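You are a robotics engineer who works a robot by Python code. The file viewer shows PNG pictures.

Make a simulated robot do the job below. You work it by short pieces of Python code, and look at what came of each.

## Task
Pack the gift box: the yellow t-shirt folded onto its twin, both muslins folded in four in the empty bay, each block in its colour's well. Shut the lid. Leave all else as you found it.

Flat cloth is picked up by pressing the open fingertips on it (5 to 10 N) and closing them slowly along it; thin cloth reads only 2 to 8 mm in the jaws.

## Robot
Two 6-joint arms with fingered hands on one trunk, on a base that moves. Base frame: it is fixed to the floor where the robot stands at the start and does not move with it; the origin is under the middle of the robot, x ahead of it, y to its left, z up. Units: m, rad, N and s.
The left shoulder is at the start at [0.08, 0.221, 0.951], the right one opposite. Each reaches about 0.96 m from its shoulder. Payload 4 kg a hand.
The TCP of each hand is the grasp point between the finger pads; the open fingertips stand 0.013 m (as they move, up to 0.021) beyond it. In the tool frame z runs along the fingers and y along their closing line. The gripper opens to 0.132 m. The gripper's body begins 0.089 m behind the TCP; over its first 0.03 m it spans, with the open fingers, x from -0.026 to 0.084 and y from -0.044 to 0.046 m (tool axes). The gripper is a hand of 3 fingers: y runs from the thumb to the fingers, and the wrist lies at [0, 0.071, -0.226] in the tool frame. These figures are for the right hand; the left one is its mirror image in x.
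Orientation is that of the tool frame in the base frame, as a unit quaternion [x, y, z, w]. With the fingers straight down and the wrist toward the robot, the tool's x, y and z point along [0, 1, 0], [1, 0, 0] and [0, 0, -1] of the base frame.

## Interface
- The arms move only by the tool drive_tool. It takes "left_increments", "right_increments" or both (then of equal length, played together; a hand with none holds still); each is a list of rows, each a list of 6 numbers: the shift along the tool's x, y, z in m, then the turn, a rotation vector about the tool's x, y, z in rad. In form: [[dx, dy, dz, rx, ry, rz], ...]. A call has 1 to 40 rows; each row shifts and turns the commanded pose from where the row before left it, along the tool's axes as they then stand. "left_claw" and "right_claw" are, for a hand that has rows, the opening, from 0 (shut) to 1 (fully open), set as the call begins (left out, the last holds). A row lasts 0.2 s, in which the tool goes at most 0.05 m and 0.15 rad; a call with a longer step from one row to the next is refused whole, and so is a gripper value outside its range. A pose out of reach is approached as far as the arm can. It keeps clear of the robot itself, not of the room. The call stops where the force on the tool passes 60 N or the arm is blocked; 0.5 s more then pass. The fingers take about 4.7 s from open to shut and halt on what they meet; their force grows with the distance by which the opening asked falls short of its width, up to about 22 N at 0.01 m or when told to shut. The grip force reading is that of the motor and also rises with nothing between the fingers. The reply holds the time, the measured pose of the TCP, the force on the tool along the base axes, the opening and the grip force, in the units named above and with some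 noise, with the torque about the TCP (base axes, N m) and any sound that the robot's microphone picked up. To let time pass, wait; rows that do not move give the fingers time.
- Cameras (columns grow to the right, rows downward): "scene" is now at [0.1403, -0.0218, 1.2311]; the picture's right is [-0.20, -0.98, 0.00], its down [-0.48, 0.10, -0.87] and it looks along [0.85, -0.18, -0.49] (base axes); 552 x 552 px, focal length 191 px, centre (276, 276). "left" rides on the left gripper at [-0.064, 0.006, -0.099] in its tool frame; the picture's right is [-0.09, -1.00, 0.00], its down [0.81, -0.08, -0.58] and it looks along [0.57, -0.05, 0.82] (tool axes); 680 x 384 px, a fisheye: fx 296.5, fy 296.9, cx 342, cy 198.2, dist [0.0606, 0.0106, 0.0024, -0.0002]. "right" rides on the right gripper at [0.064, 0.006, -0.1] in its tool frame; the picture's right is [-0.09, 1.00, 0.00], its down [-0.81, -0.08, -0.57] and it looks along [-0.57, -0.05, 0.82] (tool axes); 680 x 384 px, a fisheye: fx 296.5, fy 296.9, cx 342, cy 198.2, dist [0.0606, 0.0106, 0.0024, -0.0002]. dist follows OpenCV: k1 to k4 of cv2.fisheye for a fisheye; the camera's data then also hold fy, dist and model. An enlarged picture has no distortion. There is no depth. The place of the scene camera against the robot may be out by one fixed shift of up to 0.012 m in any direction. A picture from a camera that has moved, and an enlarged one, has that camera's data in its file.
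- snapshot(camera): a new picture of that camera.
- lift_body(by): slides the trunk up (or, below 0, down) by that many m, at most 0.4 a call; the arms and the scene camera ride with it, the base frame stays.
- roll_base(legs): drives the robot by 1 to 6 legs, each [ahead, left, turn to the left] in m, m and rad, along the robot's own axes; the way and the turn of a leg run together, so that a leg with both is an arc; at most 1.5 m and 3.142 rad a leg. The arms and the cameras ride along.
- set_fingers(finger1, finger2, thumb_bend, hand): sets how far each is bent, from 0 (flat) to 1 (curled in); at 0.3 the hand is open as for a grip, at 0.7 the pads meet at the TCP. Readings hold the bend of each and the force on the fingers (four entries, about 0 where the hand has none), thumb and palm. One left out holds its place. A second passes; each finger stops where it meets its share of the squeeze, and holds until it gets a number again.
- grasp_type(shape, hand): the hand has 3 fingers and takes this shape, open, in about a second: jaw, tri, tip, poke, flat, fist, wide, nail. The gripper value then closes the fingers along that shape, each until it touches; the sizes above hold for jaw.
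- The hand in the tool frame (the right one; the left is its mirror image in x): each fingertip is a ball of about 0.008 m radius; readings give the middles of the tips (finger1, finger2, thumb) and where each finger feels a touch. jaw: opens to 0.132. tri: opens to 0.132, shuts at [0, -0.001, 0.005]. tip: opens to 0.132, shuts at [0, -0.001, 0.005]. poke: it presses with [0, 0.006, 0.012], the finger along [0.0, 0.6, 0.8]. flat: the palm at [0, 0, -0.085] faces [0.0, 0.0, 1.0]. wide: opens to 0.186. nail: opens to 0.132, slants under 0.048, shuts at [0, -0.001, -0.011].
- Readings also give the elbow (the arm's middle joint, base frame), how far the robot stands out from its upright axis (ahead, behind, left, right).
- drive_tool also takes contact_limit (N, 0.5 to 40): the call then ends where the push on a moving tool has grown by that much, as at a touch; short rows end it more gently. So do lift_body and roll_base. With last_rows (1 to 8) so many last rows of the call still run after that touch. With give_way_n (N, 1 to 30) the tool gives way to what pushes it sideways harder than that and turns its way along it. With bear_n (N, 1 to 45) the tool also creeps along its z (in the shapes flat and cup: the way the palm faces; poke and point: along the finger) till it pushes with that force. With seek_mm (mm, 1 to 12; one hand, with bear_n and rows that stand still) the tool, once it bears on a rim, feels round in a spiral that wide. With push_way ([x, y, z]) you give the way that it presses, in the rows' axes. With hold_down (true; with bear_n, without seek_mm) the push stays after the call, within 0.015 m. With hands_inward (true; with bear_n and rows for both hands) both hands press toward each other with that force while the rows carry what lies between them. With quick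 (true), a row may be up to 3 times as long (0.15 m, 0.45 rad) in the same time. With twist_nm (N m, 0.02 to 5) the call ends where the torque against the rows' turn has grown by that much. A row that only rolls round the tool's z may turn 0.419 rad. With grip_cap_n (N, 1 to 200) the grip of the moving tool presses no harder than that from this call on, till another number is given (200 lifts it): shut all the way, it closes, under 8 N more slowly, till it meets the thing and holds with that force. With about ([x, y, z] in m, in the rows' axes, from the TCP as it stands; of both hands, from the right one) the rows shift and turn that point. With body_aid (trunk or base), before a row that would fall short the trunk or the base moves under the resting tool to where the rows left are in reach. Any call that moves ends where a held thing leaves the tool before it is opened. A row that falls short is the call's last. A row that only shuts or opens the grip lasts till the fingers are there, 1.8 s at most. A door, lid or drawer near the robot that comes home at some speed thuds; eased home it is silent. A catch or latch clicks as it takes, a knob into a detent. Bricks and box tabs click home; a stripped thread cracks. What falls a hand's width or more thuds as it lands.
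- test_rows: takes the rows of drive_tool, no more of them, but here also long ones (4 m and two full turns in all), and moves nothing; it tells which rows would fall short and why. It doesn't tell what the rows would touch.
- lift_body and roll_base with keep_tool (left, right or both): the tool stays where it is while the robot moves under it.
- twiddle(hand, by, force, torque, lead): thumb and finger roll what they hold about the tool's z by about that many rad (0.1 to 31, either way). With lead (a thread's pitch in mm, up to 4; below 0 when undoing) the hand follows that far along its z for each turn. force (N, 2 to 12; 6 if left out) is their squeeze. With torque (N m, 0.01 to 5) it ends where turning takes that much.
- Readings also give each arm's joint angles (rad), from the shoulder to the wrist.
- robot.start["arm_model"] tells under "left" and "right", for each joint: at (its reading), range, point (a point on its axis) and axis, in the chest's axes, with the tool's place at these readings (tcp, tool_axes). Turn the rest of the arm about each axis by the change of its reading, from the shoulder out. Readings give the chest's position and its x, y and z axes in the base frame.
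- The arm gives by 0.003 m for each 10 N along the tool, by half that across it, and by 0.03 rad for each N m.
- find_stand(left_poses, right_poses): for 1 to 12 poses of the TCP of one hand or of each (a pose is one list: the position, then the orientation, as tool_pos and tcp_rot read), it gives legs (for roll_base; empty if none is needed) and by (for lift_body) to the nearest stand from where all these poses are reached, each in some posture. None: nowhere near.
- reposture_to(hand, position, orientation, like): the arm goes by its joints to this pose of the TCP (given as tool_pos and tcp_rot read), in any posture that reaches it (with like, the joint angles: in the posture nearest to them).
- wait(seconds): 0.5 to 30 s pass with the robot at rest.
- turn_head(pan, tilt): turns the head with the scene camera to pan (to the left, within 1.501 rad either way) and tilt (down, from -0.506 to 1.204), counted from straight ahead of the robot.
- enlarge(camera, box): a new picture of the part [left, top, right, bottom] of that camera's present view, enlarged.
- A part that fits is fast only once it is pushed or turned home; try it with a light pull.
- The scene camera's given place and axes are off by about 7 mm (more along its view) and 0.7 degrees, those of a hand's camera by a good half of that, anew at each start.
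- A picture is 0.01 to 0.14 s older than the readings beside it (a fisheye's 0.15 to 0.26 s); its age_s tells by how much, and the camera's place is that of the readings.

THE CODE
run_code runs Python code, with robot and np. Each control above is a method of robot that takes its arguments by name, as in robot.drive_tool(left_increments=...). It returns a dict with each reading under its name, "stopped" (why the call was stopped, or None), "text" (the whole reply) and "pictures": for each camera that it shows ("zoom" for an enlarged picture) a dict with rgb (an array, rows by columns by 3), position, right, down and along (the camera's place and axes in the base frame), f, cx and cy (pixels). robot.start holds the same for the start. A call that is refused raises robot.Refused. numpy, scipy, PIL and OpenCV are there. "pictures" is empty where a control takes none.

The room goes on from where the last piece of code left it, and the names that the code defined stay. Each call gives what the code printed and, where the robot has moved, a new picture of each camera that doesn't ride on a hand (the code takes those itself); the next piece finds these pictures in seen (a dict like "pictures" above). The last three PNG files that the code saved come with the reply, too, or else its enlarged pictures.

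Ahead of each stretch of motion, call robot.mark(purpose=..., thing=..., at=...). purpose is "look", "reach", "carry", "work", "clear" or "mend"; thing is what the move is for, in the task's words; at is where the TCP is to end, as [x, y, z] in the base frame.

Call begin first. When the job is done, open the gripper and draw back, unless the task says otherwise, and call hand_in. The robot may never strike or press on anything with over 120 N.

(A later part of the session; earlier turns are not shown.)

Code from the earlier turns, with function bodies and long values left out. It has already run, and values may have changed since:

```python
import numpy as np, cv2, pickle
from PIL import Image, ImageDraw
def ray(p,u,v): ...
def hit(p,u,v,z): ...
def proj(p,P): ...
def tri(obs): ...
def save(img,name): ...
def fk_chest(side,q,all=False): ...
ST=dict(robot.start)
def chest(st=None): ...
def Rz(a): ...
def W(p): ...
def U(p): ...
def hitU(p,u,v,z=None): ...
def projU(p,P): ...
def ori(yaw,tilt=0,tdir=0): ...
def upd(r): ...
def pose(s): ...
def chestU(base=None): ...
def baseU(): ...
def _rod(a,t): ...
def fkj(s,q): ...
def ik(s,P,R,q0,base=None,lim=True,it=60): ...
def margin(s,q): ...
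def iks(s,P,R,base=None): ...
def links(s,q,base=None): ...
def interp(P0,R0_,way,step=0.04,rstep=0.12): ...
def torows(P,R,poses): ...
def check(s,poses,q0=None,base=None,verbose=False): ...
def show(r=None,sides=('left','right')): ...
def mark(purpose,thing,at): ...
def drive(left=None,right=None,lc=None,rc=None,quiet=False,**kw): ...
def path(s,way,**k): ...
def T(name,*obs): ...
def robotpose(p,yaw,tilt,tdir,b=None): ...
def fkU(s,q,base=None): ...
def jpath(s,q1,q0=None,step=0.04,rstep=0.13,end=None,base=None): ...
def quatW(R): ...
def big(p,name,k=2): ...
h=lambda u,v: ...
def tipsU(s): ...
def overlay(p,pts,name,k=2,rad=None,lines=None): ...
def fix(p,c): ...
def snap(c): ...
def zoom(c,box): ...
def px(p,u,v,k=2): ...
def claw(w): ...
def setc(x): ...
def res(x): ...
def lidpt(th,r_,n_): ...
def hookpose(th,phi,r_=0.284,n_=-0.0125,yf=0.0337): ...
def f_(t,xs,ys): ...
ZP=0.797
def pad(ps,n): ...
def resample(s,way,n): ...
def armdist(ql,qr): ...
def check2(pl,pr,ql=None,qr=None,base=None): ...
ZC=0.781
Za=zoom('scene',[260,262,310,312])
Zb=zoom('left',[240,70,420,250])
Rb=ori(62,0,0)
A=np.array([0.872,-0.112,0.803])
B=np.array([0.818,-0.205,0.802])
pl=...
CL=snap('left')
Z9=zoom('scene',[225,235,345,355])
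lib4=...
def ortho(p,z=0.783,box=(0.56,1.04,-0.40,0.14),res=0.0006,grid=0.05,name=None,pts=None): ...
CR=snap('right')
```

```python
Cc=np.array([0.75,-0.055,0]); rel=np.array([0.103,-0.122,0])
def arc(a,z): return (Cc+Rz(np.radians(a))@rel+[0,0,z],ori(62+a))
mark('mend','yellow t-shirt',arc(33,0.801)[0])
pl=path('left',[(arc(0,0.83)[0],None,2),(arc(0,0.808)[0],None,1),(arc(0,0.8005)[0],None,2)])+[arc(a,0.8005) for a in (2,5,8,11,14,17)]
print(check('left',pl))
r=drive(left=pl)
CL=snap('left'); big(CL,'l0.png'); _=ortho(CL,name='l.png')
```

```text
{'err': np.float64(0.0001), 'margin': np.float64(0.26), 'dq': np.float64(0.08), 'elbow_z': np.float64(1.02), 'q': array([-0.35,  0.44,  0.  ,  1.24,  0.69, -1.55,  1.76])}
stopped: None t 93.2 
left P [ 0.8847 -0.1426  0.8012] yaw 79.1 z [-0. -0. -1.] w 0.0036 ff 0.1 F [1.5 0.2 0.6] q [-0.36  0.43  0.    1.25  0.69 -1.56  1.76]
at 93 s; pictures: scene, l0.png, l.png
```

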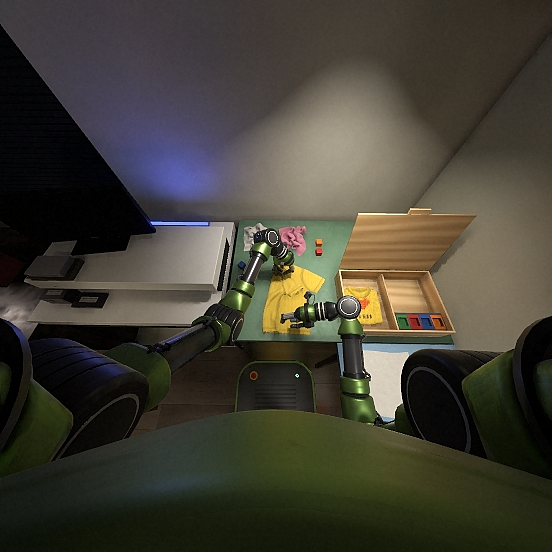

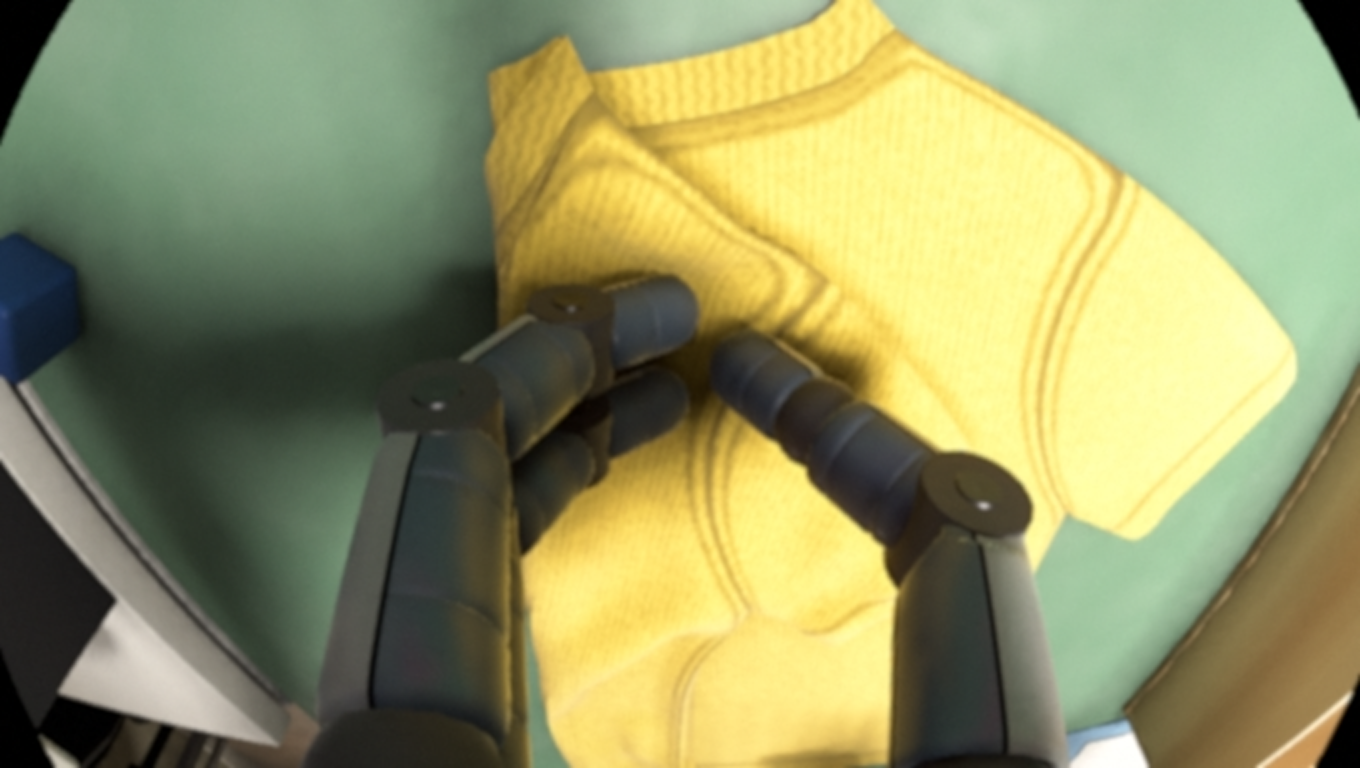

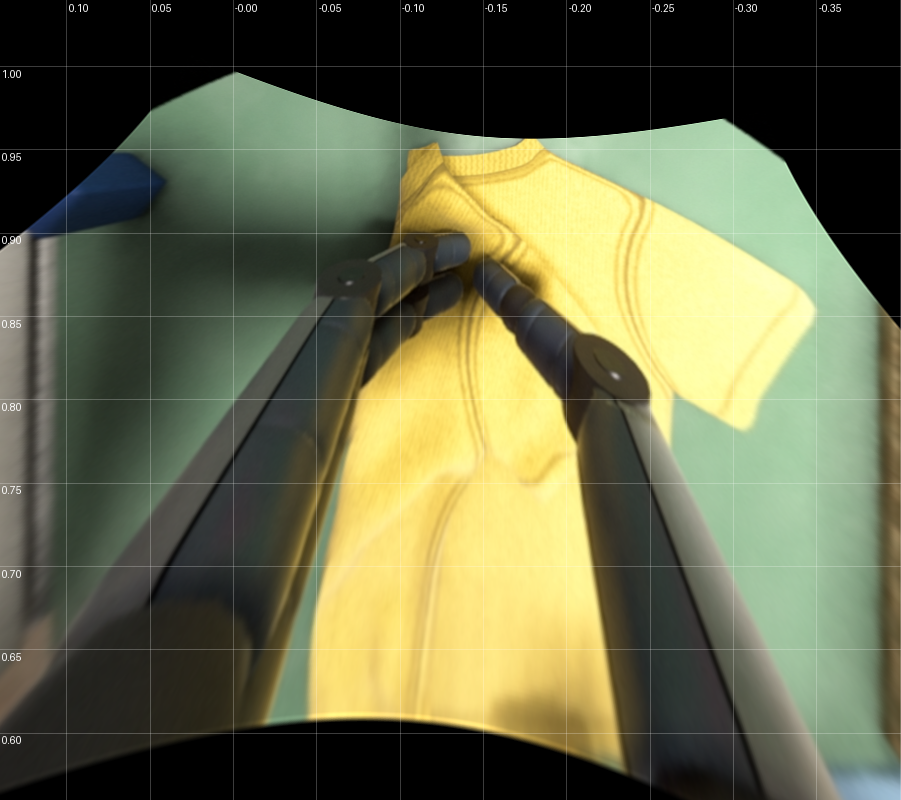

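```python
P,R=pose('left')
pl=path('left',[(np.r_[P[:2],0.799],None,1),((0.904,-0.10,0.799),ori(91),6)])
r=drive(left=pl)
CL=snap('left'); big(CL,'l0.png'); _=ortho(CL,name='l.png')
```

```text
stopped: None t 95.1 
left P [ 0.9037 -0.0992  0.7991] yaw 91.0 z [ 0.  0. -1.] w 0.0041 ff 0.1 F [ 1.3 -0.6  1.2] q [-0.28  0.41  0.    1.29  0.66 -1.48  1.87]
at 95 s; pictures: scene, l0.png, l.png
```

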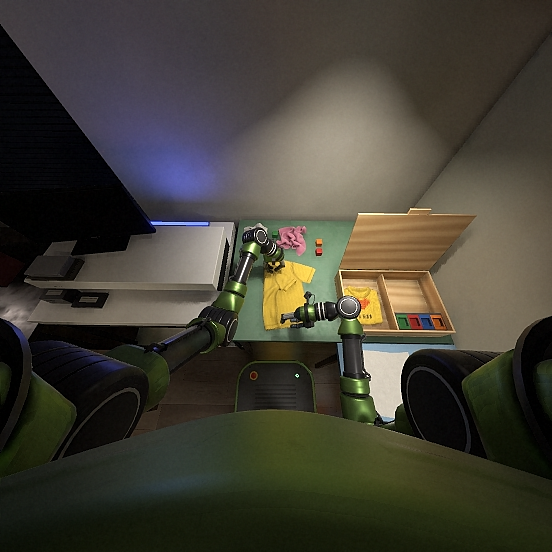

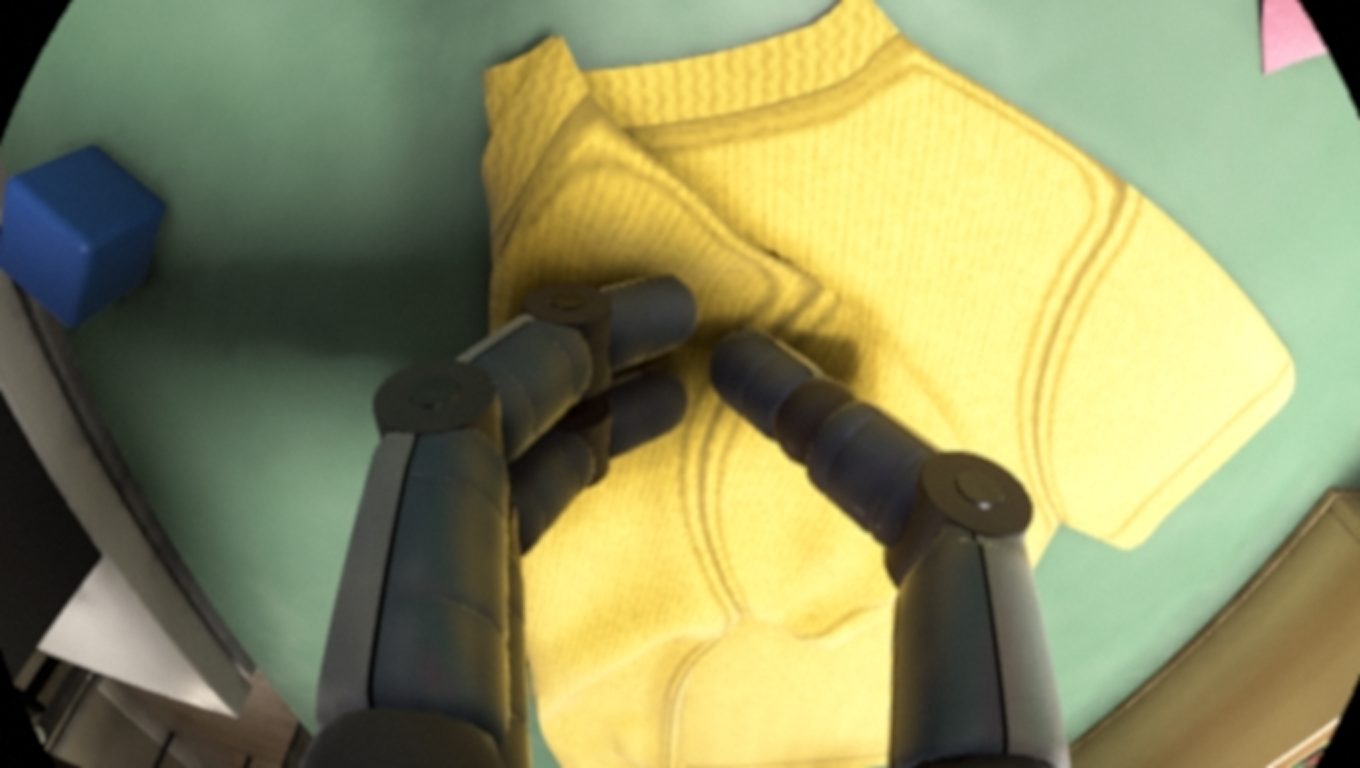

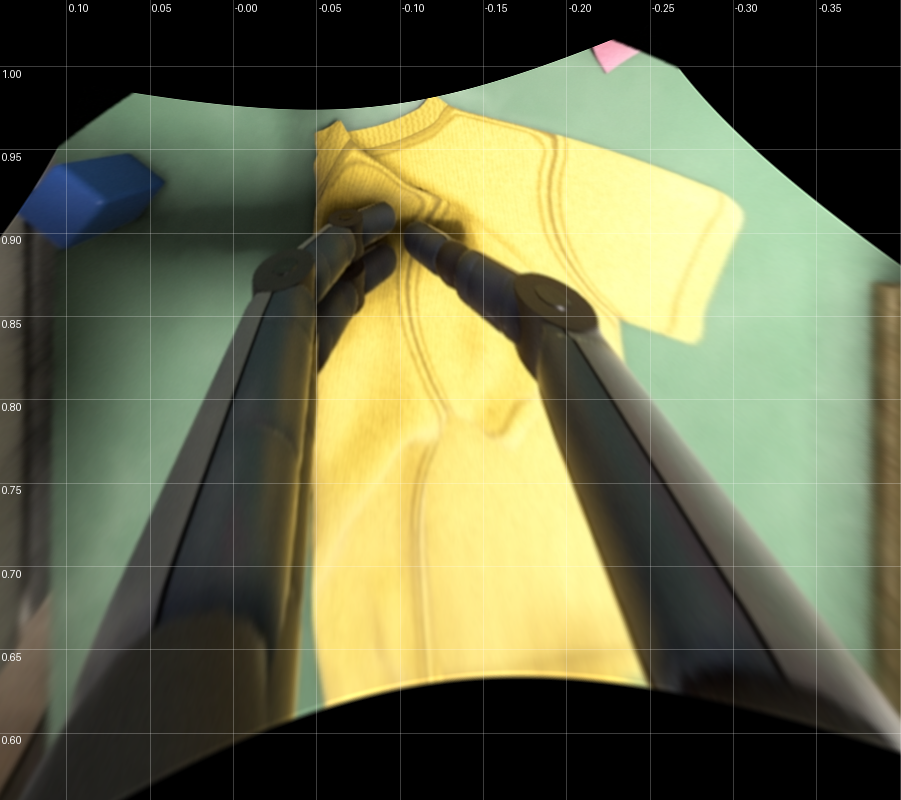

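```python
lib5=r'''
LIDTH=103.0
def spheres(s,q,w=0.03,base=None):
    c,C=chestU(base); p,r,pts,axs=fkj(s,q); Lk=pts@C.T+c; ax=axs@C.T; P=C@p+c; R=C@r; sg=1 if s=='right' else -1
    o=[('up',Lk[1]+(Lk[3]-Lk[1])*t,0.05) for t in (0.4,0.6,0.8)]+[('elb',Lk[3]+ax[3]*k,0.058) for k in(-0.025,0.025)]
    o+=[('fore',Lk[4]+(Lk[5]-Lk[4])*t,0.045) for t in np.linspace(-0.2,0.8,7)]
    o+=[('wrist',Lk[5]+ax[5]*k,0.052) for k in(-0.022,0.022)]+[('fl',Lk[6],0.043),('body',P+R@[0,0.005,-0.122],0.047),('cam',P+R@[sg*0.068,0.006,-0.105],0.02)]
    yk=0.042+0.33*w; yt=w/2+0.008
    for x in(-0.012,0.012): o+=[('knu',P+R@[x,yk,-0.033],0.014),('mid',P+R@[x,(yk+yt)/2+0.004,-0.012],0.011),('tip',P+R@[x,yt,0.007],0.009)]
    o+=[('tknu',P+R@[0,-yk,-0.033],0.014),('tmid',P+R@[0,-(yk+yt)/2-0.004,-0.012],0.011),('ttip',P+R@[0,-yt,0.007],0.009)]
    return o
def dbox(X,lo,hi):
    d=np.maximum(np.array(lo)-X,X-np.array(hi)); return np.linalg.norm(np.maximum(d,0))+min(d.max(),0)
OBST={'shelf':((0.77,0.128,0.77),(1.10,1.5,0.93)),'desk':((0.61,0.118,0.7),(1.3,1.5,0.812)),'wall':((1.29,-2,0),(2,2,3)),'rwall':((-1,-2,0),(2,-0.89,3)),
 'bL':((0.597,-0.397,0.77),(0.866,-0.389,0.858)),'bR':((0.597,-0.792,0.77),(0.866,-0.783,0.858)),'bF':((0.597,-0.79,0.77),(0.605,-0.389,0.858)),'bB':((0.858,-0.79,0.77),(0.866,-0.389,0.858)),
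 'div':((0.6,-0.593,0.77),(0.86,-0.586,0.841)),'wells':((0.6,-0.785,0.77),(0.68,-0.593,0.839))}
def envdist(s,q,w=0.03,base=None,skip=(),lid=True):
    t=np.radians(LIDTH); er=np.array([-np.cos(t),np.sin(t)]); en=np.array([np.sin(t),np.cos(t)]); o=[]
    for n,X,r in spheres(s,q,w,base):
        d=X[[0,2]]-np.array([0.868,0.857]); Y=np.array([d@er,X[1],d@en])
        if lid: o.append((min(dbox(Y,(0,-0.792,-0.002),(0.272,-0.387,0.008)),dbox(Y,(0,-0.625,-0.002),(0.294,-0.553,0.008)))-r,n,'lid'))
        for k,(lo,hi) in OBST.items():
            if k not in skip: o.append((dbox(X,lo,hi)-r,n,k))
        if 'tip' not in n: o.append((X[2]-r-0.78,n,'table'))
    m=min(o); return (round(float(m[0]),3),m[1],m[2])
def checkenv(s,ps,w=0.03,q0=None,base=None,**k):
    q=np.array(ST[s+'_joint angles'] if q0 is None else q0,float); o=[]
    for i,(P,R) in enumerate(ps):
        q,_=ik(s,P,R,q,base); o.append(envdist(s,q,w,base,**k)+(i,))
    best={}
    for x in o:
        if x[2] not in best or x<best[x[2]]: best[x[2]]=x
    return sorted(best.values())[:3]
def check2(pl,pr,ql=None,qr=None,base=None,w=0.03):
    ql=np.array(ST['left_joint angles'] if ql is None else ql); qr=np.array(ST['right_joint angles'] if qr is None else qr); o=[]
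    pl=pl or [pose('left')]; pr=pr or [pose('right')]; n=max(len(pl),len(pr))
    for i,(a,b) in enumerate(zip(pad(pl,n),pad(pr,n))):
        ql,_=ik('left',*a,ql,base); qr,_=ik('right',*b,qr,base)
        A=spheres('left',ql,w,base);B=spheres('right',qr,w,base)
        o.append(min((round(float(np.linalg.norm(x-y)-r1-r2),3),n1,n2,i) for n1,x,r1 in A for n2,y,r2 in B))
    return min(o)
def plan(pl=None,pr=None,w=0.03,**k):
    for s,ps in(('left',pl),('right',pr)):
        if ps:
            c=check(s,ps); rows=np.array(torows(*pose(s),ps))
            print(s,'n',len(ps),'err',c['err'],'margin',c['margin'],'dq',c['dq'],'q',c['q'],'step %.3f %.2f'%(np.linalg.norm(rows[:,:3],axis=1).max(),np.linalg.norm(rows[:,3:],axis=1).max()),checkenv(s,ps,w,**k))
    print('arms',check2(pl,pr,w=w))
def pad(ps,n): return ps+[ps[-1]]*(n-len(ps))
def resample(s,way,n,start=None):
    st=start or pose(s)
    ps=[st]+interp(*st,way,step=0.002,rstep=0.006)
    idx=np.round(np.linspace(0,len(ps)-1,n+1)).astype(int)[1:]
    return [ps[i] for i in idx]
def top(name='z.png',z=0.783,box=(0.56,1.04,-0.40,0.14),pts=None,res=0.0006):
    S=snap('scene'); u0,u1,v0,v1=box; c=projU(S,[(u,v,z) for u in(u0,u1) for v in(v0,v1)])
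    lo=c.min(0)-2; hi=c.max(0)+2; m=(lo+hi)/2; h=max((hi-lo).max()/2,46)
    Z=zoom('scene',[m[0]-h,m[1]-h,m[0]+h,m[1]+h]); ortho(Z,z,box,res=res,name=name,pts=pts); return Z
'''
exec(lib5); open('lib.py','a').write(lib5)
Z9=top()
GR=np.array([0.877,-0.277,ZP]); RR=ori(-113,4,0)
pr=resample('right',[((0.72,-0.25,0.88),ori(-100,18,80)),((0.84,-0.277,0.85),ori(-110,6,0)),(GR+[0,0,0.025],RR)],10)
plan(None,pr+[(GR,RR)])
```

```text
right n 11 err 0.0 margin 0.23 dq 0.12 q [ 0.03  0.16  0.    1.62  0.65 -1.44  1.95] step 0.032 0.09 [(0.016, 'mid', 'table', 10), (0.021, 'wrist', 'lid', 9), (0.047, 'knu', 'bL', 8)]
arms (0.051, 'tknu', 'tknu', 10)
at 95 s; pictures: z.png
```

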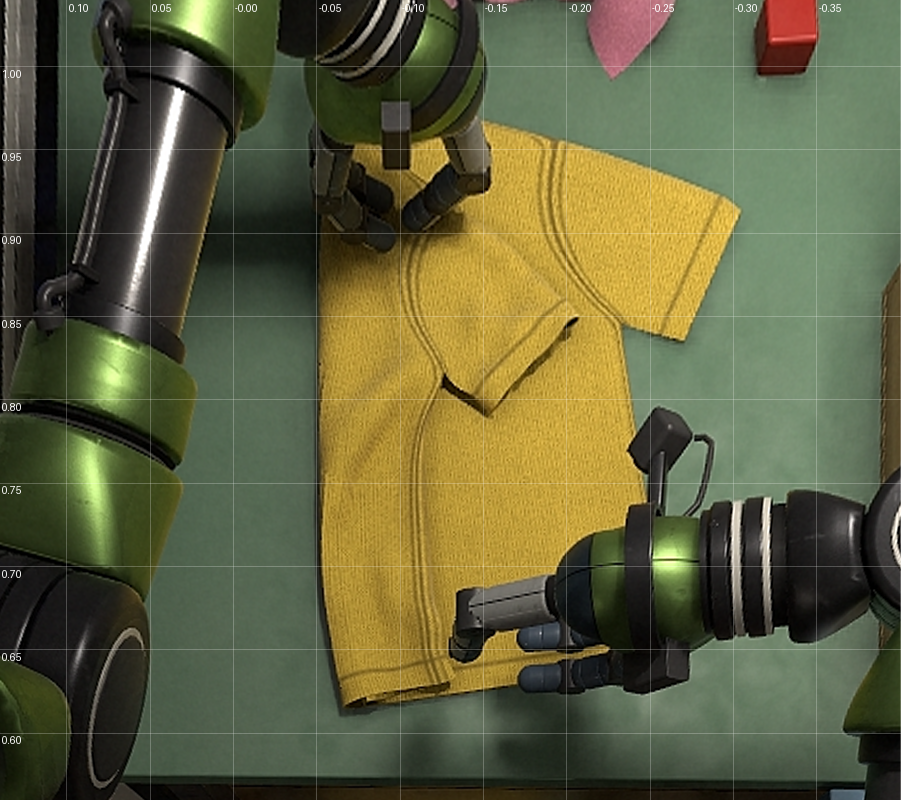

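```python
GR=np.array([0.880,-0.273,ZP]); RR=ori(-113,3,0)
pr=resample('right',[((0.72,-0.25,0.88),ori(-100,18,80)),((0.84,-0.273,0.85),ori(-110,6,0)),(GR+[0,0,0.025],RR)],10)+[(GR+[0,0,0.012],RR),(GR+[0,0,0.002],RR)]
plan(None,pr)
mark('reach','yellow t-shirt',GR)
r=drive(right=pr)
r=drive(right=[pose('right')]*6,bear_n=6); print(ST.get('right_mean force'))
CR=snap('right'); big(CR,'r.png')
```

```text
right n 12 err 0.0002 margin 0.23 dq 0.13 q [ 0.02  0.17  0.    1.6   0.64 -1.45  1.97] step 0.032 0.09 [(0.013, 'wrist', 'lid', 11), (0.055, 'knu', 'bL', 7), (0.061, 'mid', 'table', 0)]
arms (0.046, 'tknu', 'tknu', 11)
stopped: None t 98.0 
right P [ 0.8799 -0.2735  0.7991] yaw -113.0 z [ 0.05 -0.   -1.  ] w 0.0273 ff 0.0 F [ 0.1 -0.5  0.5] q [ 0.02  0.17  0.    1.62  0.64 -1.46  1.97]
stopped: None t 99.5 
right P [ 0.8798 -0.2737  0.795 ] yaw -113.0 z [ 0.05 -0.   -1.  ] w 0.0286 ff 0.1 F [-0.8 -1.5  5.6] q [ 0.02  0.17  0.    1.61  0.64 -1.45  1.96]
[-0.41, -1.11, 3.96]
at 100 s; pictures: scene, r.png
```

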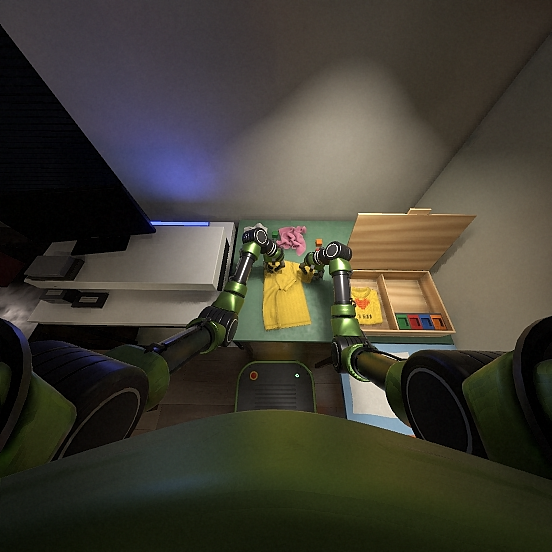

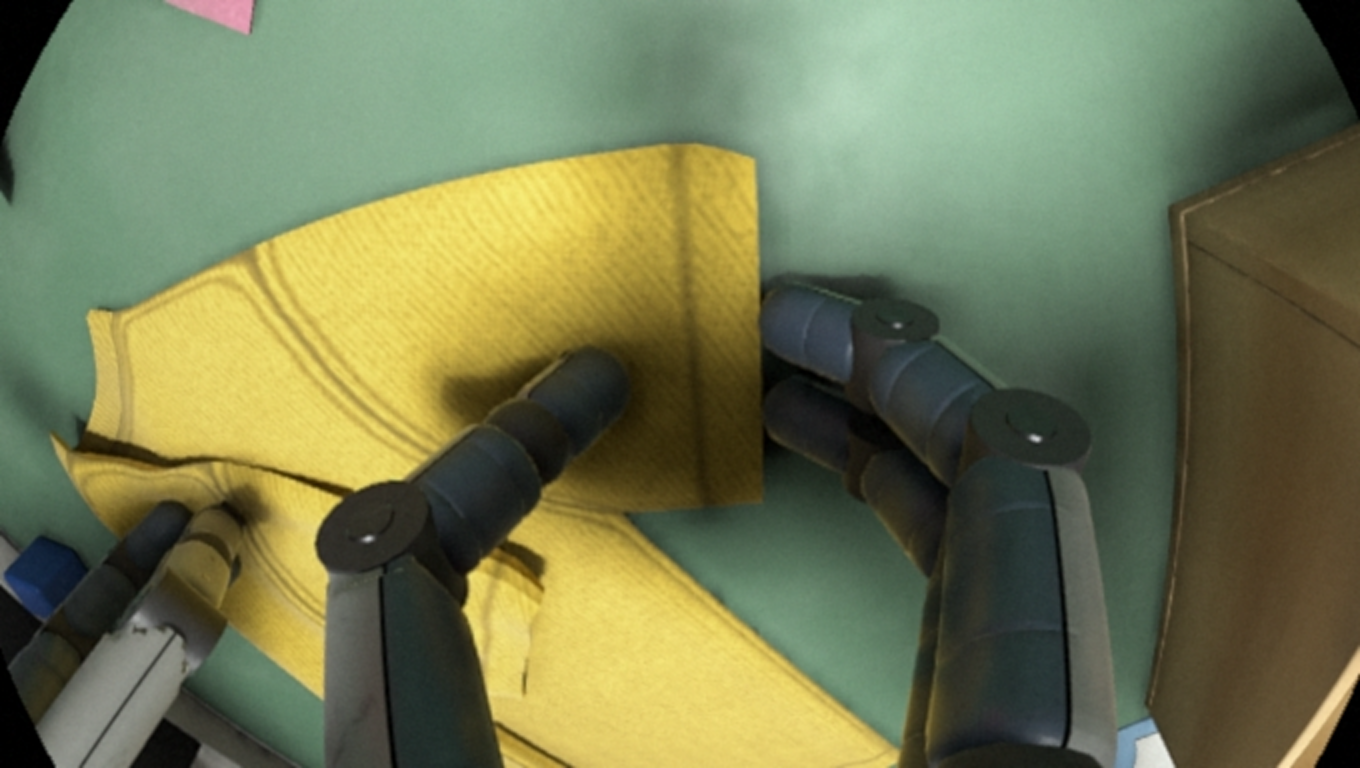

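```python
P,R=pose('left')
mark('mend','yellow t-shirt',(0.915,-0.03,0.8))
pl=path('left',[(np.r_[P[:2],0.7997],None,1),((0.913,-0.055,0.7997),ori(100),6)])
r=drive(left=pl)
CL=snap('left'); big(CL,'l0.png'); Z9=top()
```

```text
stopped: None t 101.4 
left P [ 0.9133 -0.0556  0.7998] yaw 100.1 z [-0.  0. -1.] w 0.0041 ff 0.0 F [ 1.  -0.9  0.9] q [-0.2   0.37  0.    1.34  0.65 -1.45  1.94]
at 101 s; pictures: scene, l0.png, z.png
```

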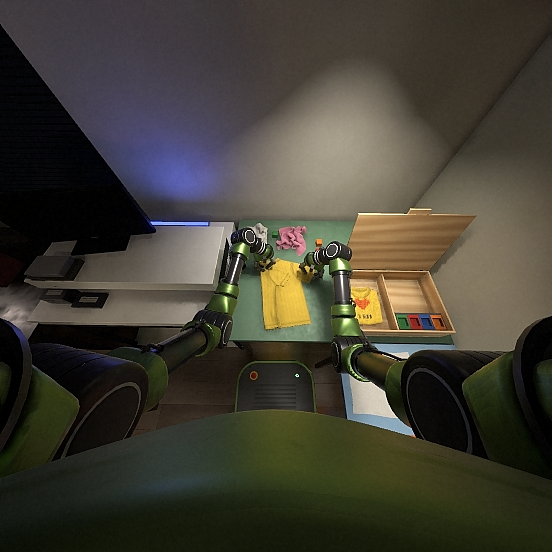

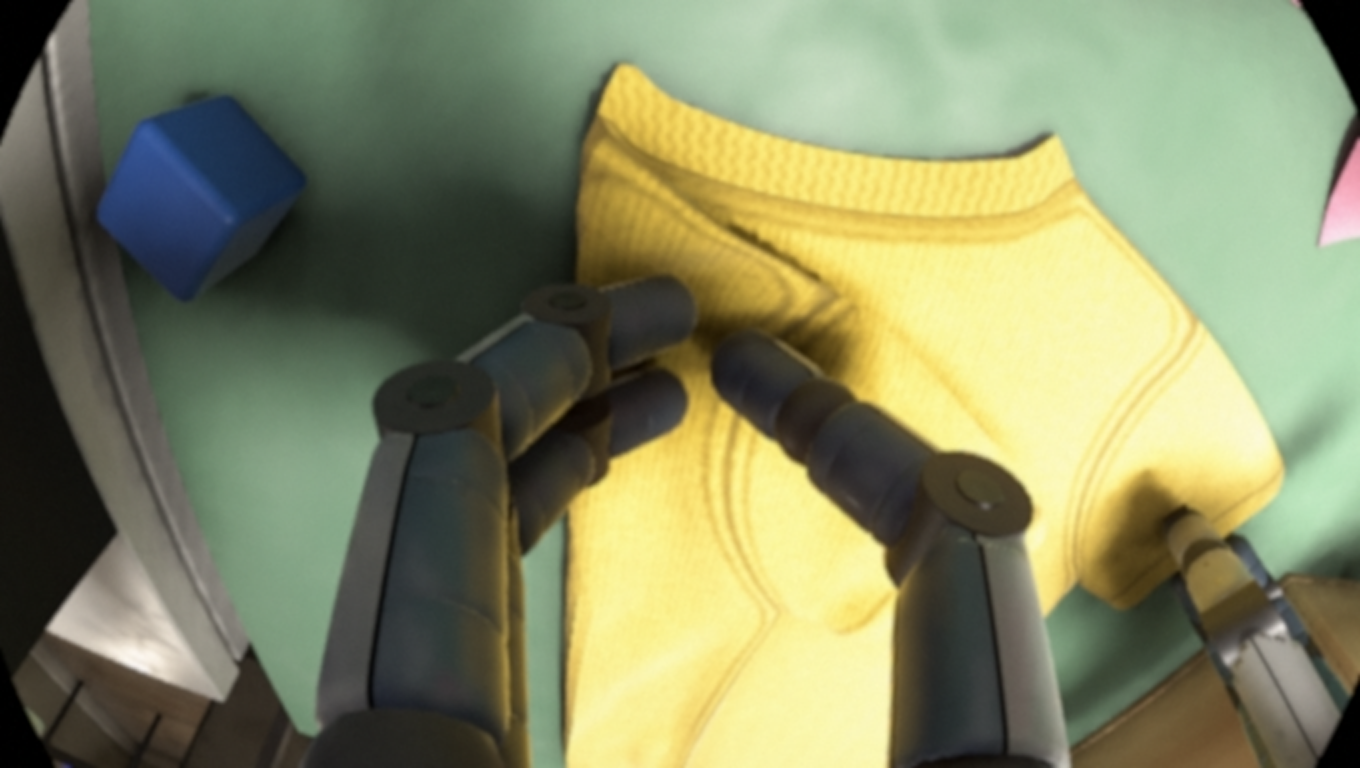

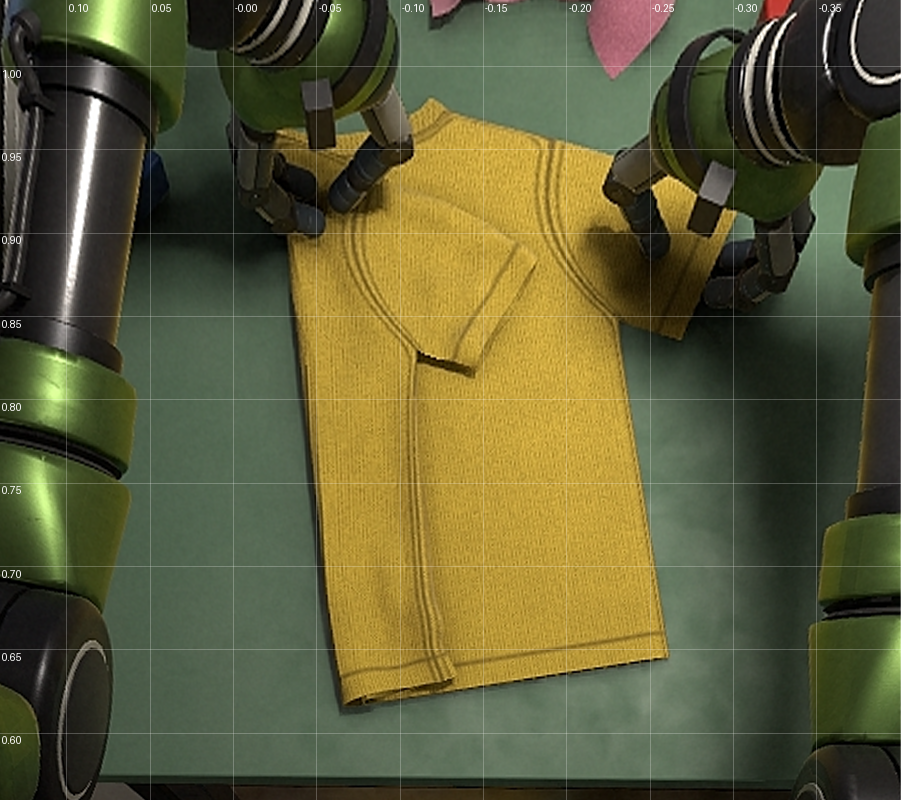

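```python
P,R=pose('left')
r=drive(left=path('left',[((0.917,-0.035,0.7997),ori(102),3),((0.917,-0.035,0.815),None,1)]),quiet=True)
ang=8.4; a_=np.array([np.cos(np.radians(ang)),np.sin(np.radians(ang)),0]); b_=np.array([-a_[1],a_[0],0])
GL=np.array([0.644,-0.261,ZP])+0.022*a_+0.0135*b_; RL=ori(90+ang); print(GL)
pl=resample('left',[((0.90,-0.04,0.84),ori(101)),((0.72,-0.10,0.85),ori(99)),((0.67,-0.21,0.84),RL),(GL+[0,0,0.028],RL)],11)
plan(pl,None)
```

```text
[ 0.6638 -0.2444  0.797 ]
left n 11 err 0.0 margin 0.42 dq 0.12 q [-0.84  0.03  0.    1.86  0.38 -1.31  2.56] step 0.036 0.02 [(0.046, 'mid', 'table', 10)]
arms (0.011, 'body', 'fore', 10)
at 103 s; pictures: scene
```

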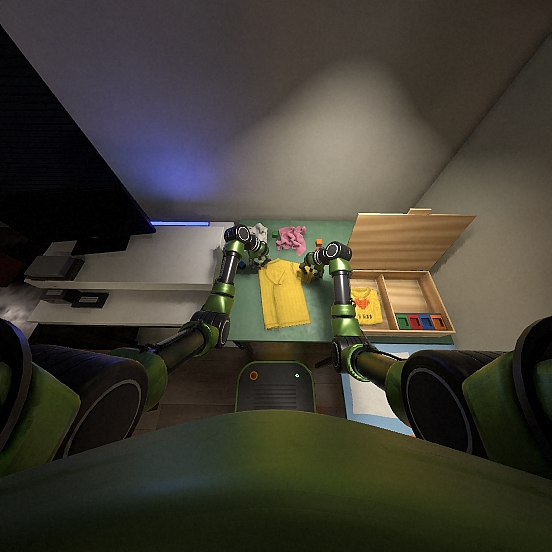

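```python
Z9=top()
pl=resample('left',[((0.90,-0.04,0.84),ori(101)),((0.72,-0.10,0.845),ori(99,3,-82)),((0.672,-0.21,0.83),ori(98.4,5,-82)),(GL+[0,0,0.015],ori(98.4,2,-82))],11)+[(GL+[0,0,0.002],RL)]
plan(pl,None)
F0=np.array([0.644,-0.261,0])+0.06*b_
def sp(a,b,z): return F0+a*a_+b*b_+[0,0,z]
def foldR(yaw_end=-65,tilt_end=15):
    GL2=GL+0.012*b_; GR2=pose('right')[0]+0.012*np.array([0.39,0.92,0])
    fl=resample('left',[(sp(0.022,-0.03,0.815),ori(98.4,8,-82)),(sp(0.022,-0.012,0.83),ori(98.4,17,-82)),(sp(0.022,0.004,0.83),ori(98.4,24,-82)),(sp(0.022,0.022,0.824),ori(98.4,30,-82)),(sp(0.022,0.034,0.813),ori(98.4,33,-82))],14,start=(GL2,RL))
    fr=resample('right',[(sp(0.238,-0.085,0.82),ori(-111,3,0)),(sp(0.24,-0.05,0.858),ori(-102,3,0)),(sp(0.242,-0.005,0.868),ori(-88,tilt_end*.3,-60)),(sp(0.242,0.04,0.848),ori(yaw_end-8,tilt_end*.7,-70)),(sp(0.242,0.062,0.815),ori(yaw_end,tilt_end,-70))],14,start=(GR2,RR))
    return fl,fr
for ye,te in((-65,10),(-70,20),(-80,25)):
    fl,fr=foldR(ye,te); plan(pl+fl,[pose('right')]*len(pl)+fr)
```

```text
left n 12 err 0.0 margin 0.43 dq 0.12 q [-0.84  0.02  0.    1.8   0.39 -1.24  2.53] step 0.036 0.04 [(0.02, 'mid', 'table', 11)]
arms (0.019, 'body', 'fore', 10)
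left n 26 err 0.0 margin 0.43 dq 0.12 q [-0.4  -0.35  0.    1.96  1.21 -1.08  1.8 ] step 0.036 0.05 [(0.009, 'mid', 'table', 25)]
right n 26 err 0.0 margin 0.21 dq 0.06 q [-0.38  0.4   0.    1.36  0.54 -1.77  1.64] step 0.028 0.07 [(0.012, 'wrist', 'lid', 0), (0.029, 'tmid', 'table', 25)]
arms (0.019, 'body', 'fore', 10)
left n 26 err 0.0 margin 0.43 dq 0.12 q [-0.4  -0.35  0.    1.96  1.21 -1.08  1.8 ] step 0.036 0.05 [(0.009, 'mid', 'table', 25)]
right n 26 err 0.0002 margin 0.26 dq 0.06 q [-0.46  0.4   0.    1.38  0.35 -1.72  1.75] step 0.028 0.07 [(0.012, 'wrist', 'lid', 0), (0.021, 'tmid', 'table', 25)]
arms (0.019, 'body', 'fore', 10)
left n 26 err 0.0 margin 0.43 dq 0.12 q [-0.4  -0.35  0.    1.96  1.21 -1.08  1.8 ] step 0.036 0.05 [(0.009, 'mid', 'table', 25)]
right n 26 err 0.0002 margin 0.27 dq 0.08 q [-0.51  0.37  0.    1.41  0.23 -1.62  1.91] step 0.028 0.07 [(0.012, 'wrist', 'lid', 0), (0.018, 'tmid', 'table', 25)]
arms (0.019, 'body', 'fore', 10)
at 103 s; pictures: z.png
```

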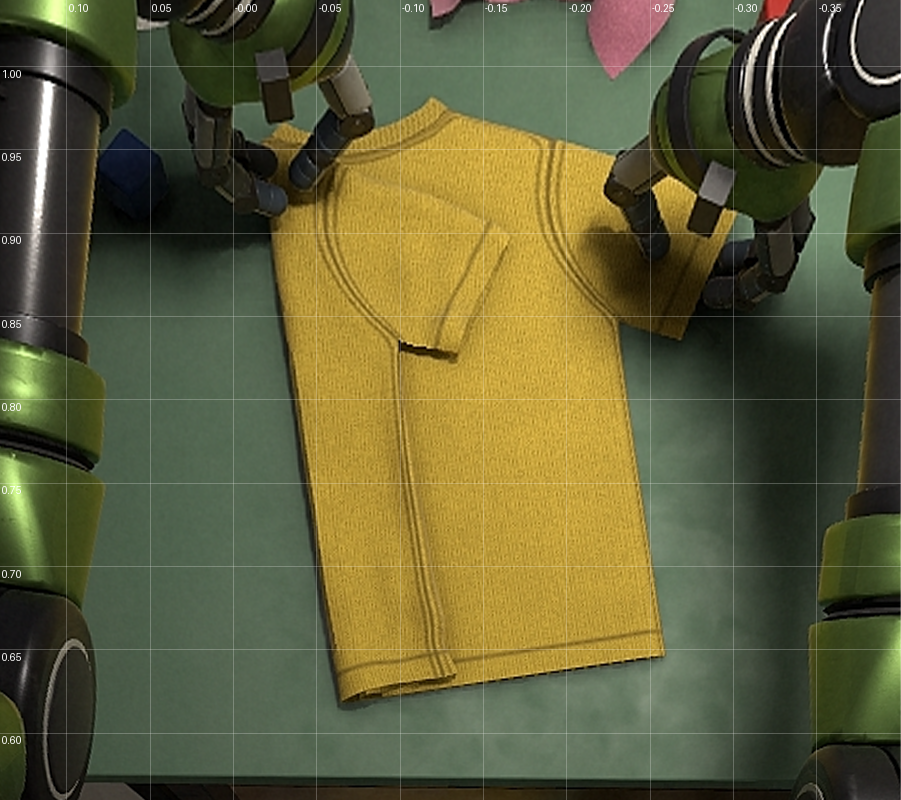

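```python
GL=np.array([0.646,-0.259,ZP])+0.022*a_+0.0135*b_
pl=resample('left',[((0.90,-0.04,0.84),ori(101)),((0.72,-0.10,0.845),ori(99,3,-82)),((0.672,-0.205,0.83),ori(98.4,5,-82)),(GL+[0,0,0.015],ori(98.4,2,-82))],11)+[(GL+[0,0,0.001],RL)]
mark('reach','yellow t-shirt',GL)
r=drive(left=pl,lc=claw(0.028))
r=drive(left=[pose('left')]*6,bear_n=7); print(ST.get('left_mean force')); show()
CL=snap('left'); big(CL,'l.png')
```

```text
stopped: None t 105.7 
left P [ 0.6658 -0.2428  0.7977] yaw 98.4 z [-0.   -0.01 -1.  ] w 0.0281 ff 0.0 F [ 1.2 -0.   1.5] q [-0.83  0.02  0.    1.8   0.4  -1.23  2.52]
stopped: None t 107.0 
left P [ 0.6661 -0.2429  0.7956] yaw 98.4 z [-0. -0. -1.] w 0.0286 ff 0.1 F [1.5 0.9 6.6] q [-0.83  0.02  0.    1.79  0.4  -1.23  2.52]
[0.77, 1.11, 4.1]
left P [ 0.6661 -0.2429  0.7956] yaw 98.4 z [-0. -0. -1.] w 0.0286 ff 0.1 F [1.5 0.9 6.6] q [-0.83  0.02  0.    1.79  0.4  -1.23  2.52]
right P [ 0.8802 -0.2731  0.7954] yaw -113.0 z [ 0.05  0.   -1.  ] w 0.0272 ff 0.0 F [-0.7  0.2  5.6] q [ 0.02  0.17  0.    1.61  0.64 -1.44  1.96]
at 107 s; pictures: scene, l.png
```

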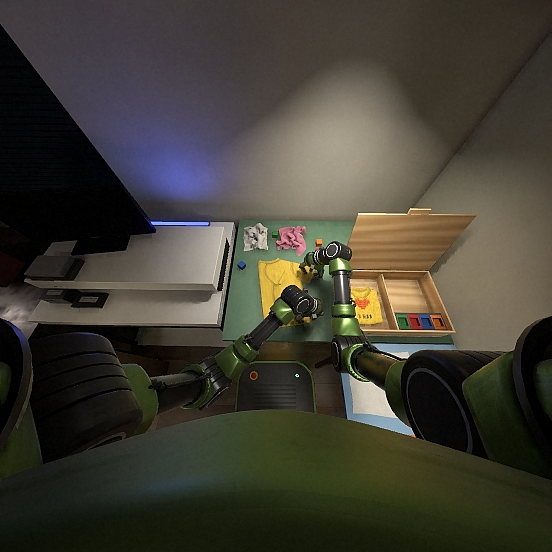

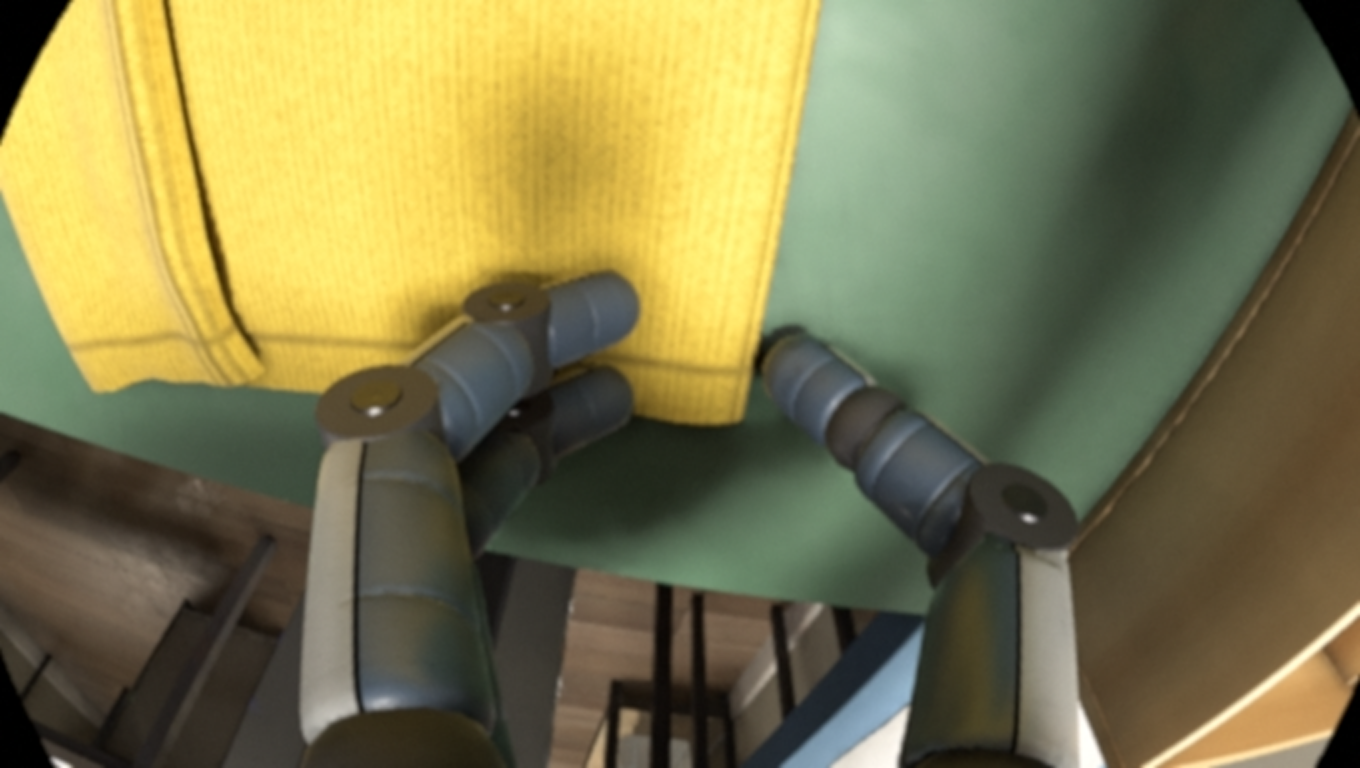

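```python
PL,RL_=pose('left'); PR,RR_=pose('right')
mark('work','yellow t-shirt',PR)
pl=pad(path('left',[(PL+0.012*b_,None,6)]),8); pr=pad(path('right',[(PR+0.012*np.array([0.39,0.92,0]),None,6)]),8)
r=drive(left=pl,right=pr,lc=0,rc=0,bear_n=7)
PL,RL_=pose('left'); PR,RR_=pose('right')
r=drive(left=path('left',[(PL+[0,0,0.01],None,1),(PL+0.008*b_+[0,0,0.026],ori(98.4,9,-82),2)]),right=path('right',[(PR+[0,0,0.012],None,1),(PR+0.014*b_+[0,0,0.04],ori(-110,3,0),2)]))
CL=snap('left'); CR=snap('right'); big(CL,'l.png'); big(CR,'r.png'); Z9=top()
```

```text
stopped: None t 109.2 
left P [ 0.6653 -0.2317  0.7956] yaw 98.4 z [ 0.   -0.01 -1.  ] w 0.0 ff 21.9 F [0.2 0.8 8.9] q [-0.81 -0.01  0.    1.82  0.41 -1.24  2.5 ]
right P [ 0.8853 -0.2628  0.7957] yaw -113.0 z [ 0.05 -0.   -1.  ] w 0.0 ff 22.5 F [-0.6 -1.3  5. ] q [ 0.    0.18  0.    1.59  0.64 -1.43  1.98]
stopped: None t 110.5 
left P [ 0.6642 -0.2235  0.8188] yaw 98.4 z [ 0.02 -0.15 -0.99] w 0.0 ff 21.3 F [1.2 0.1 0.4] q [-0.74 -0.09  0.    1.94  0.54 -1.19  2.43]
right P [ 0.8828 -0.2489  0.8331] yaw -110.0 z [ 0.05  0.   -1.  ] w 0.0 ff 22.2 F [-0.2 -0.1 -0.3] q [-0.03  0.2   0.    1.68  0.64 -1.53  2.02]
at 111 s; pictures: scene, l.png, r.png, z.png
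```

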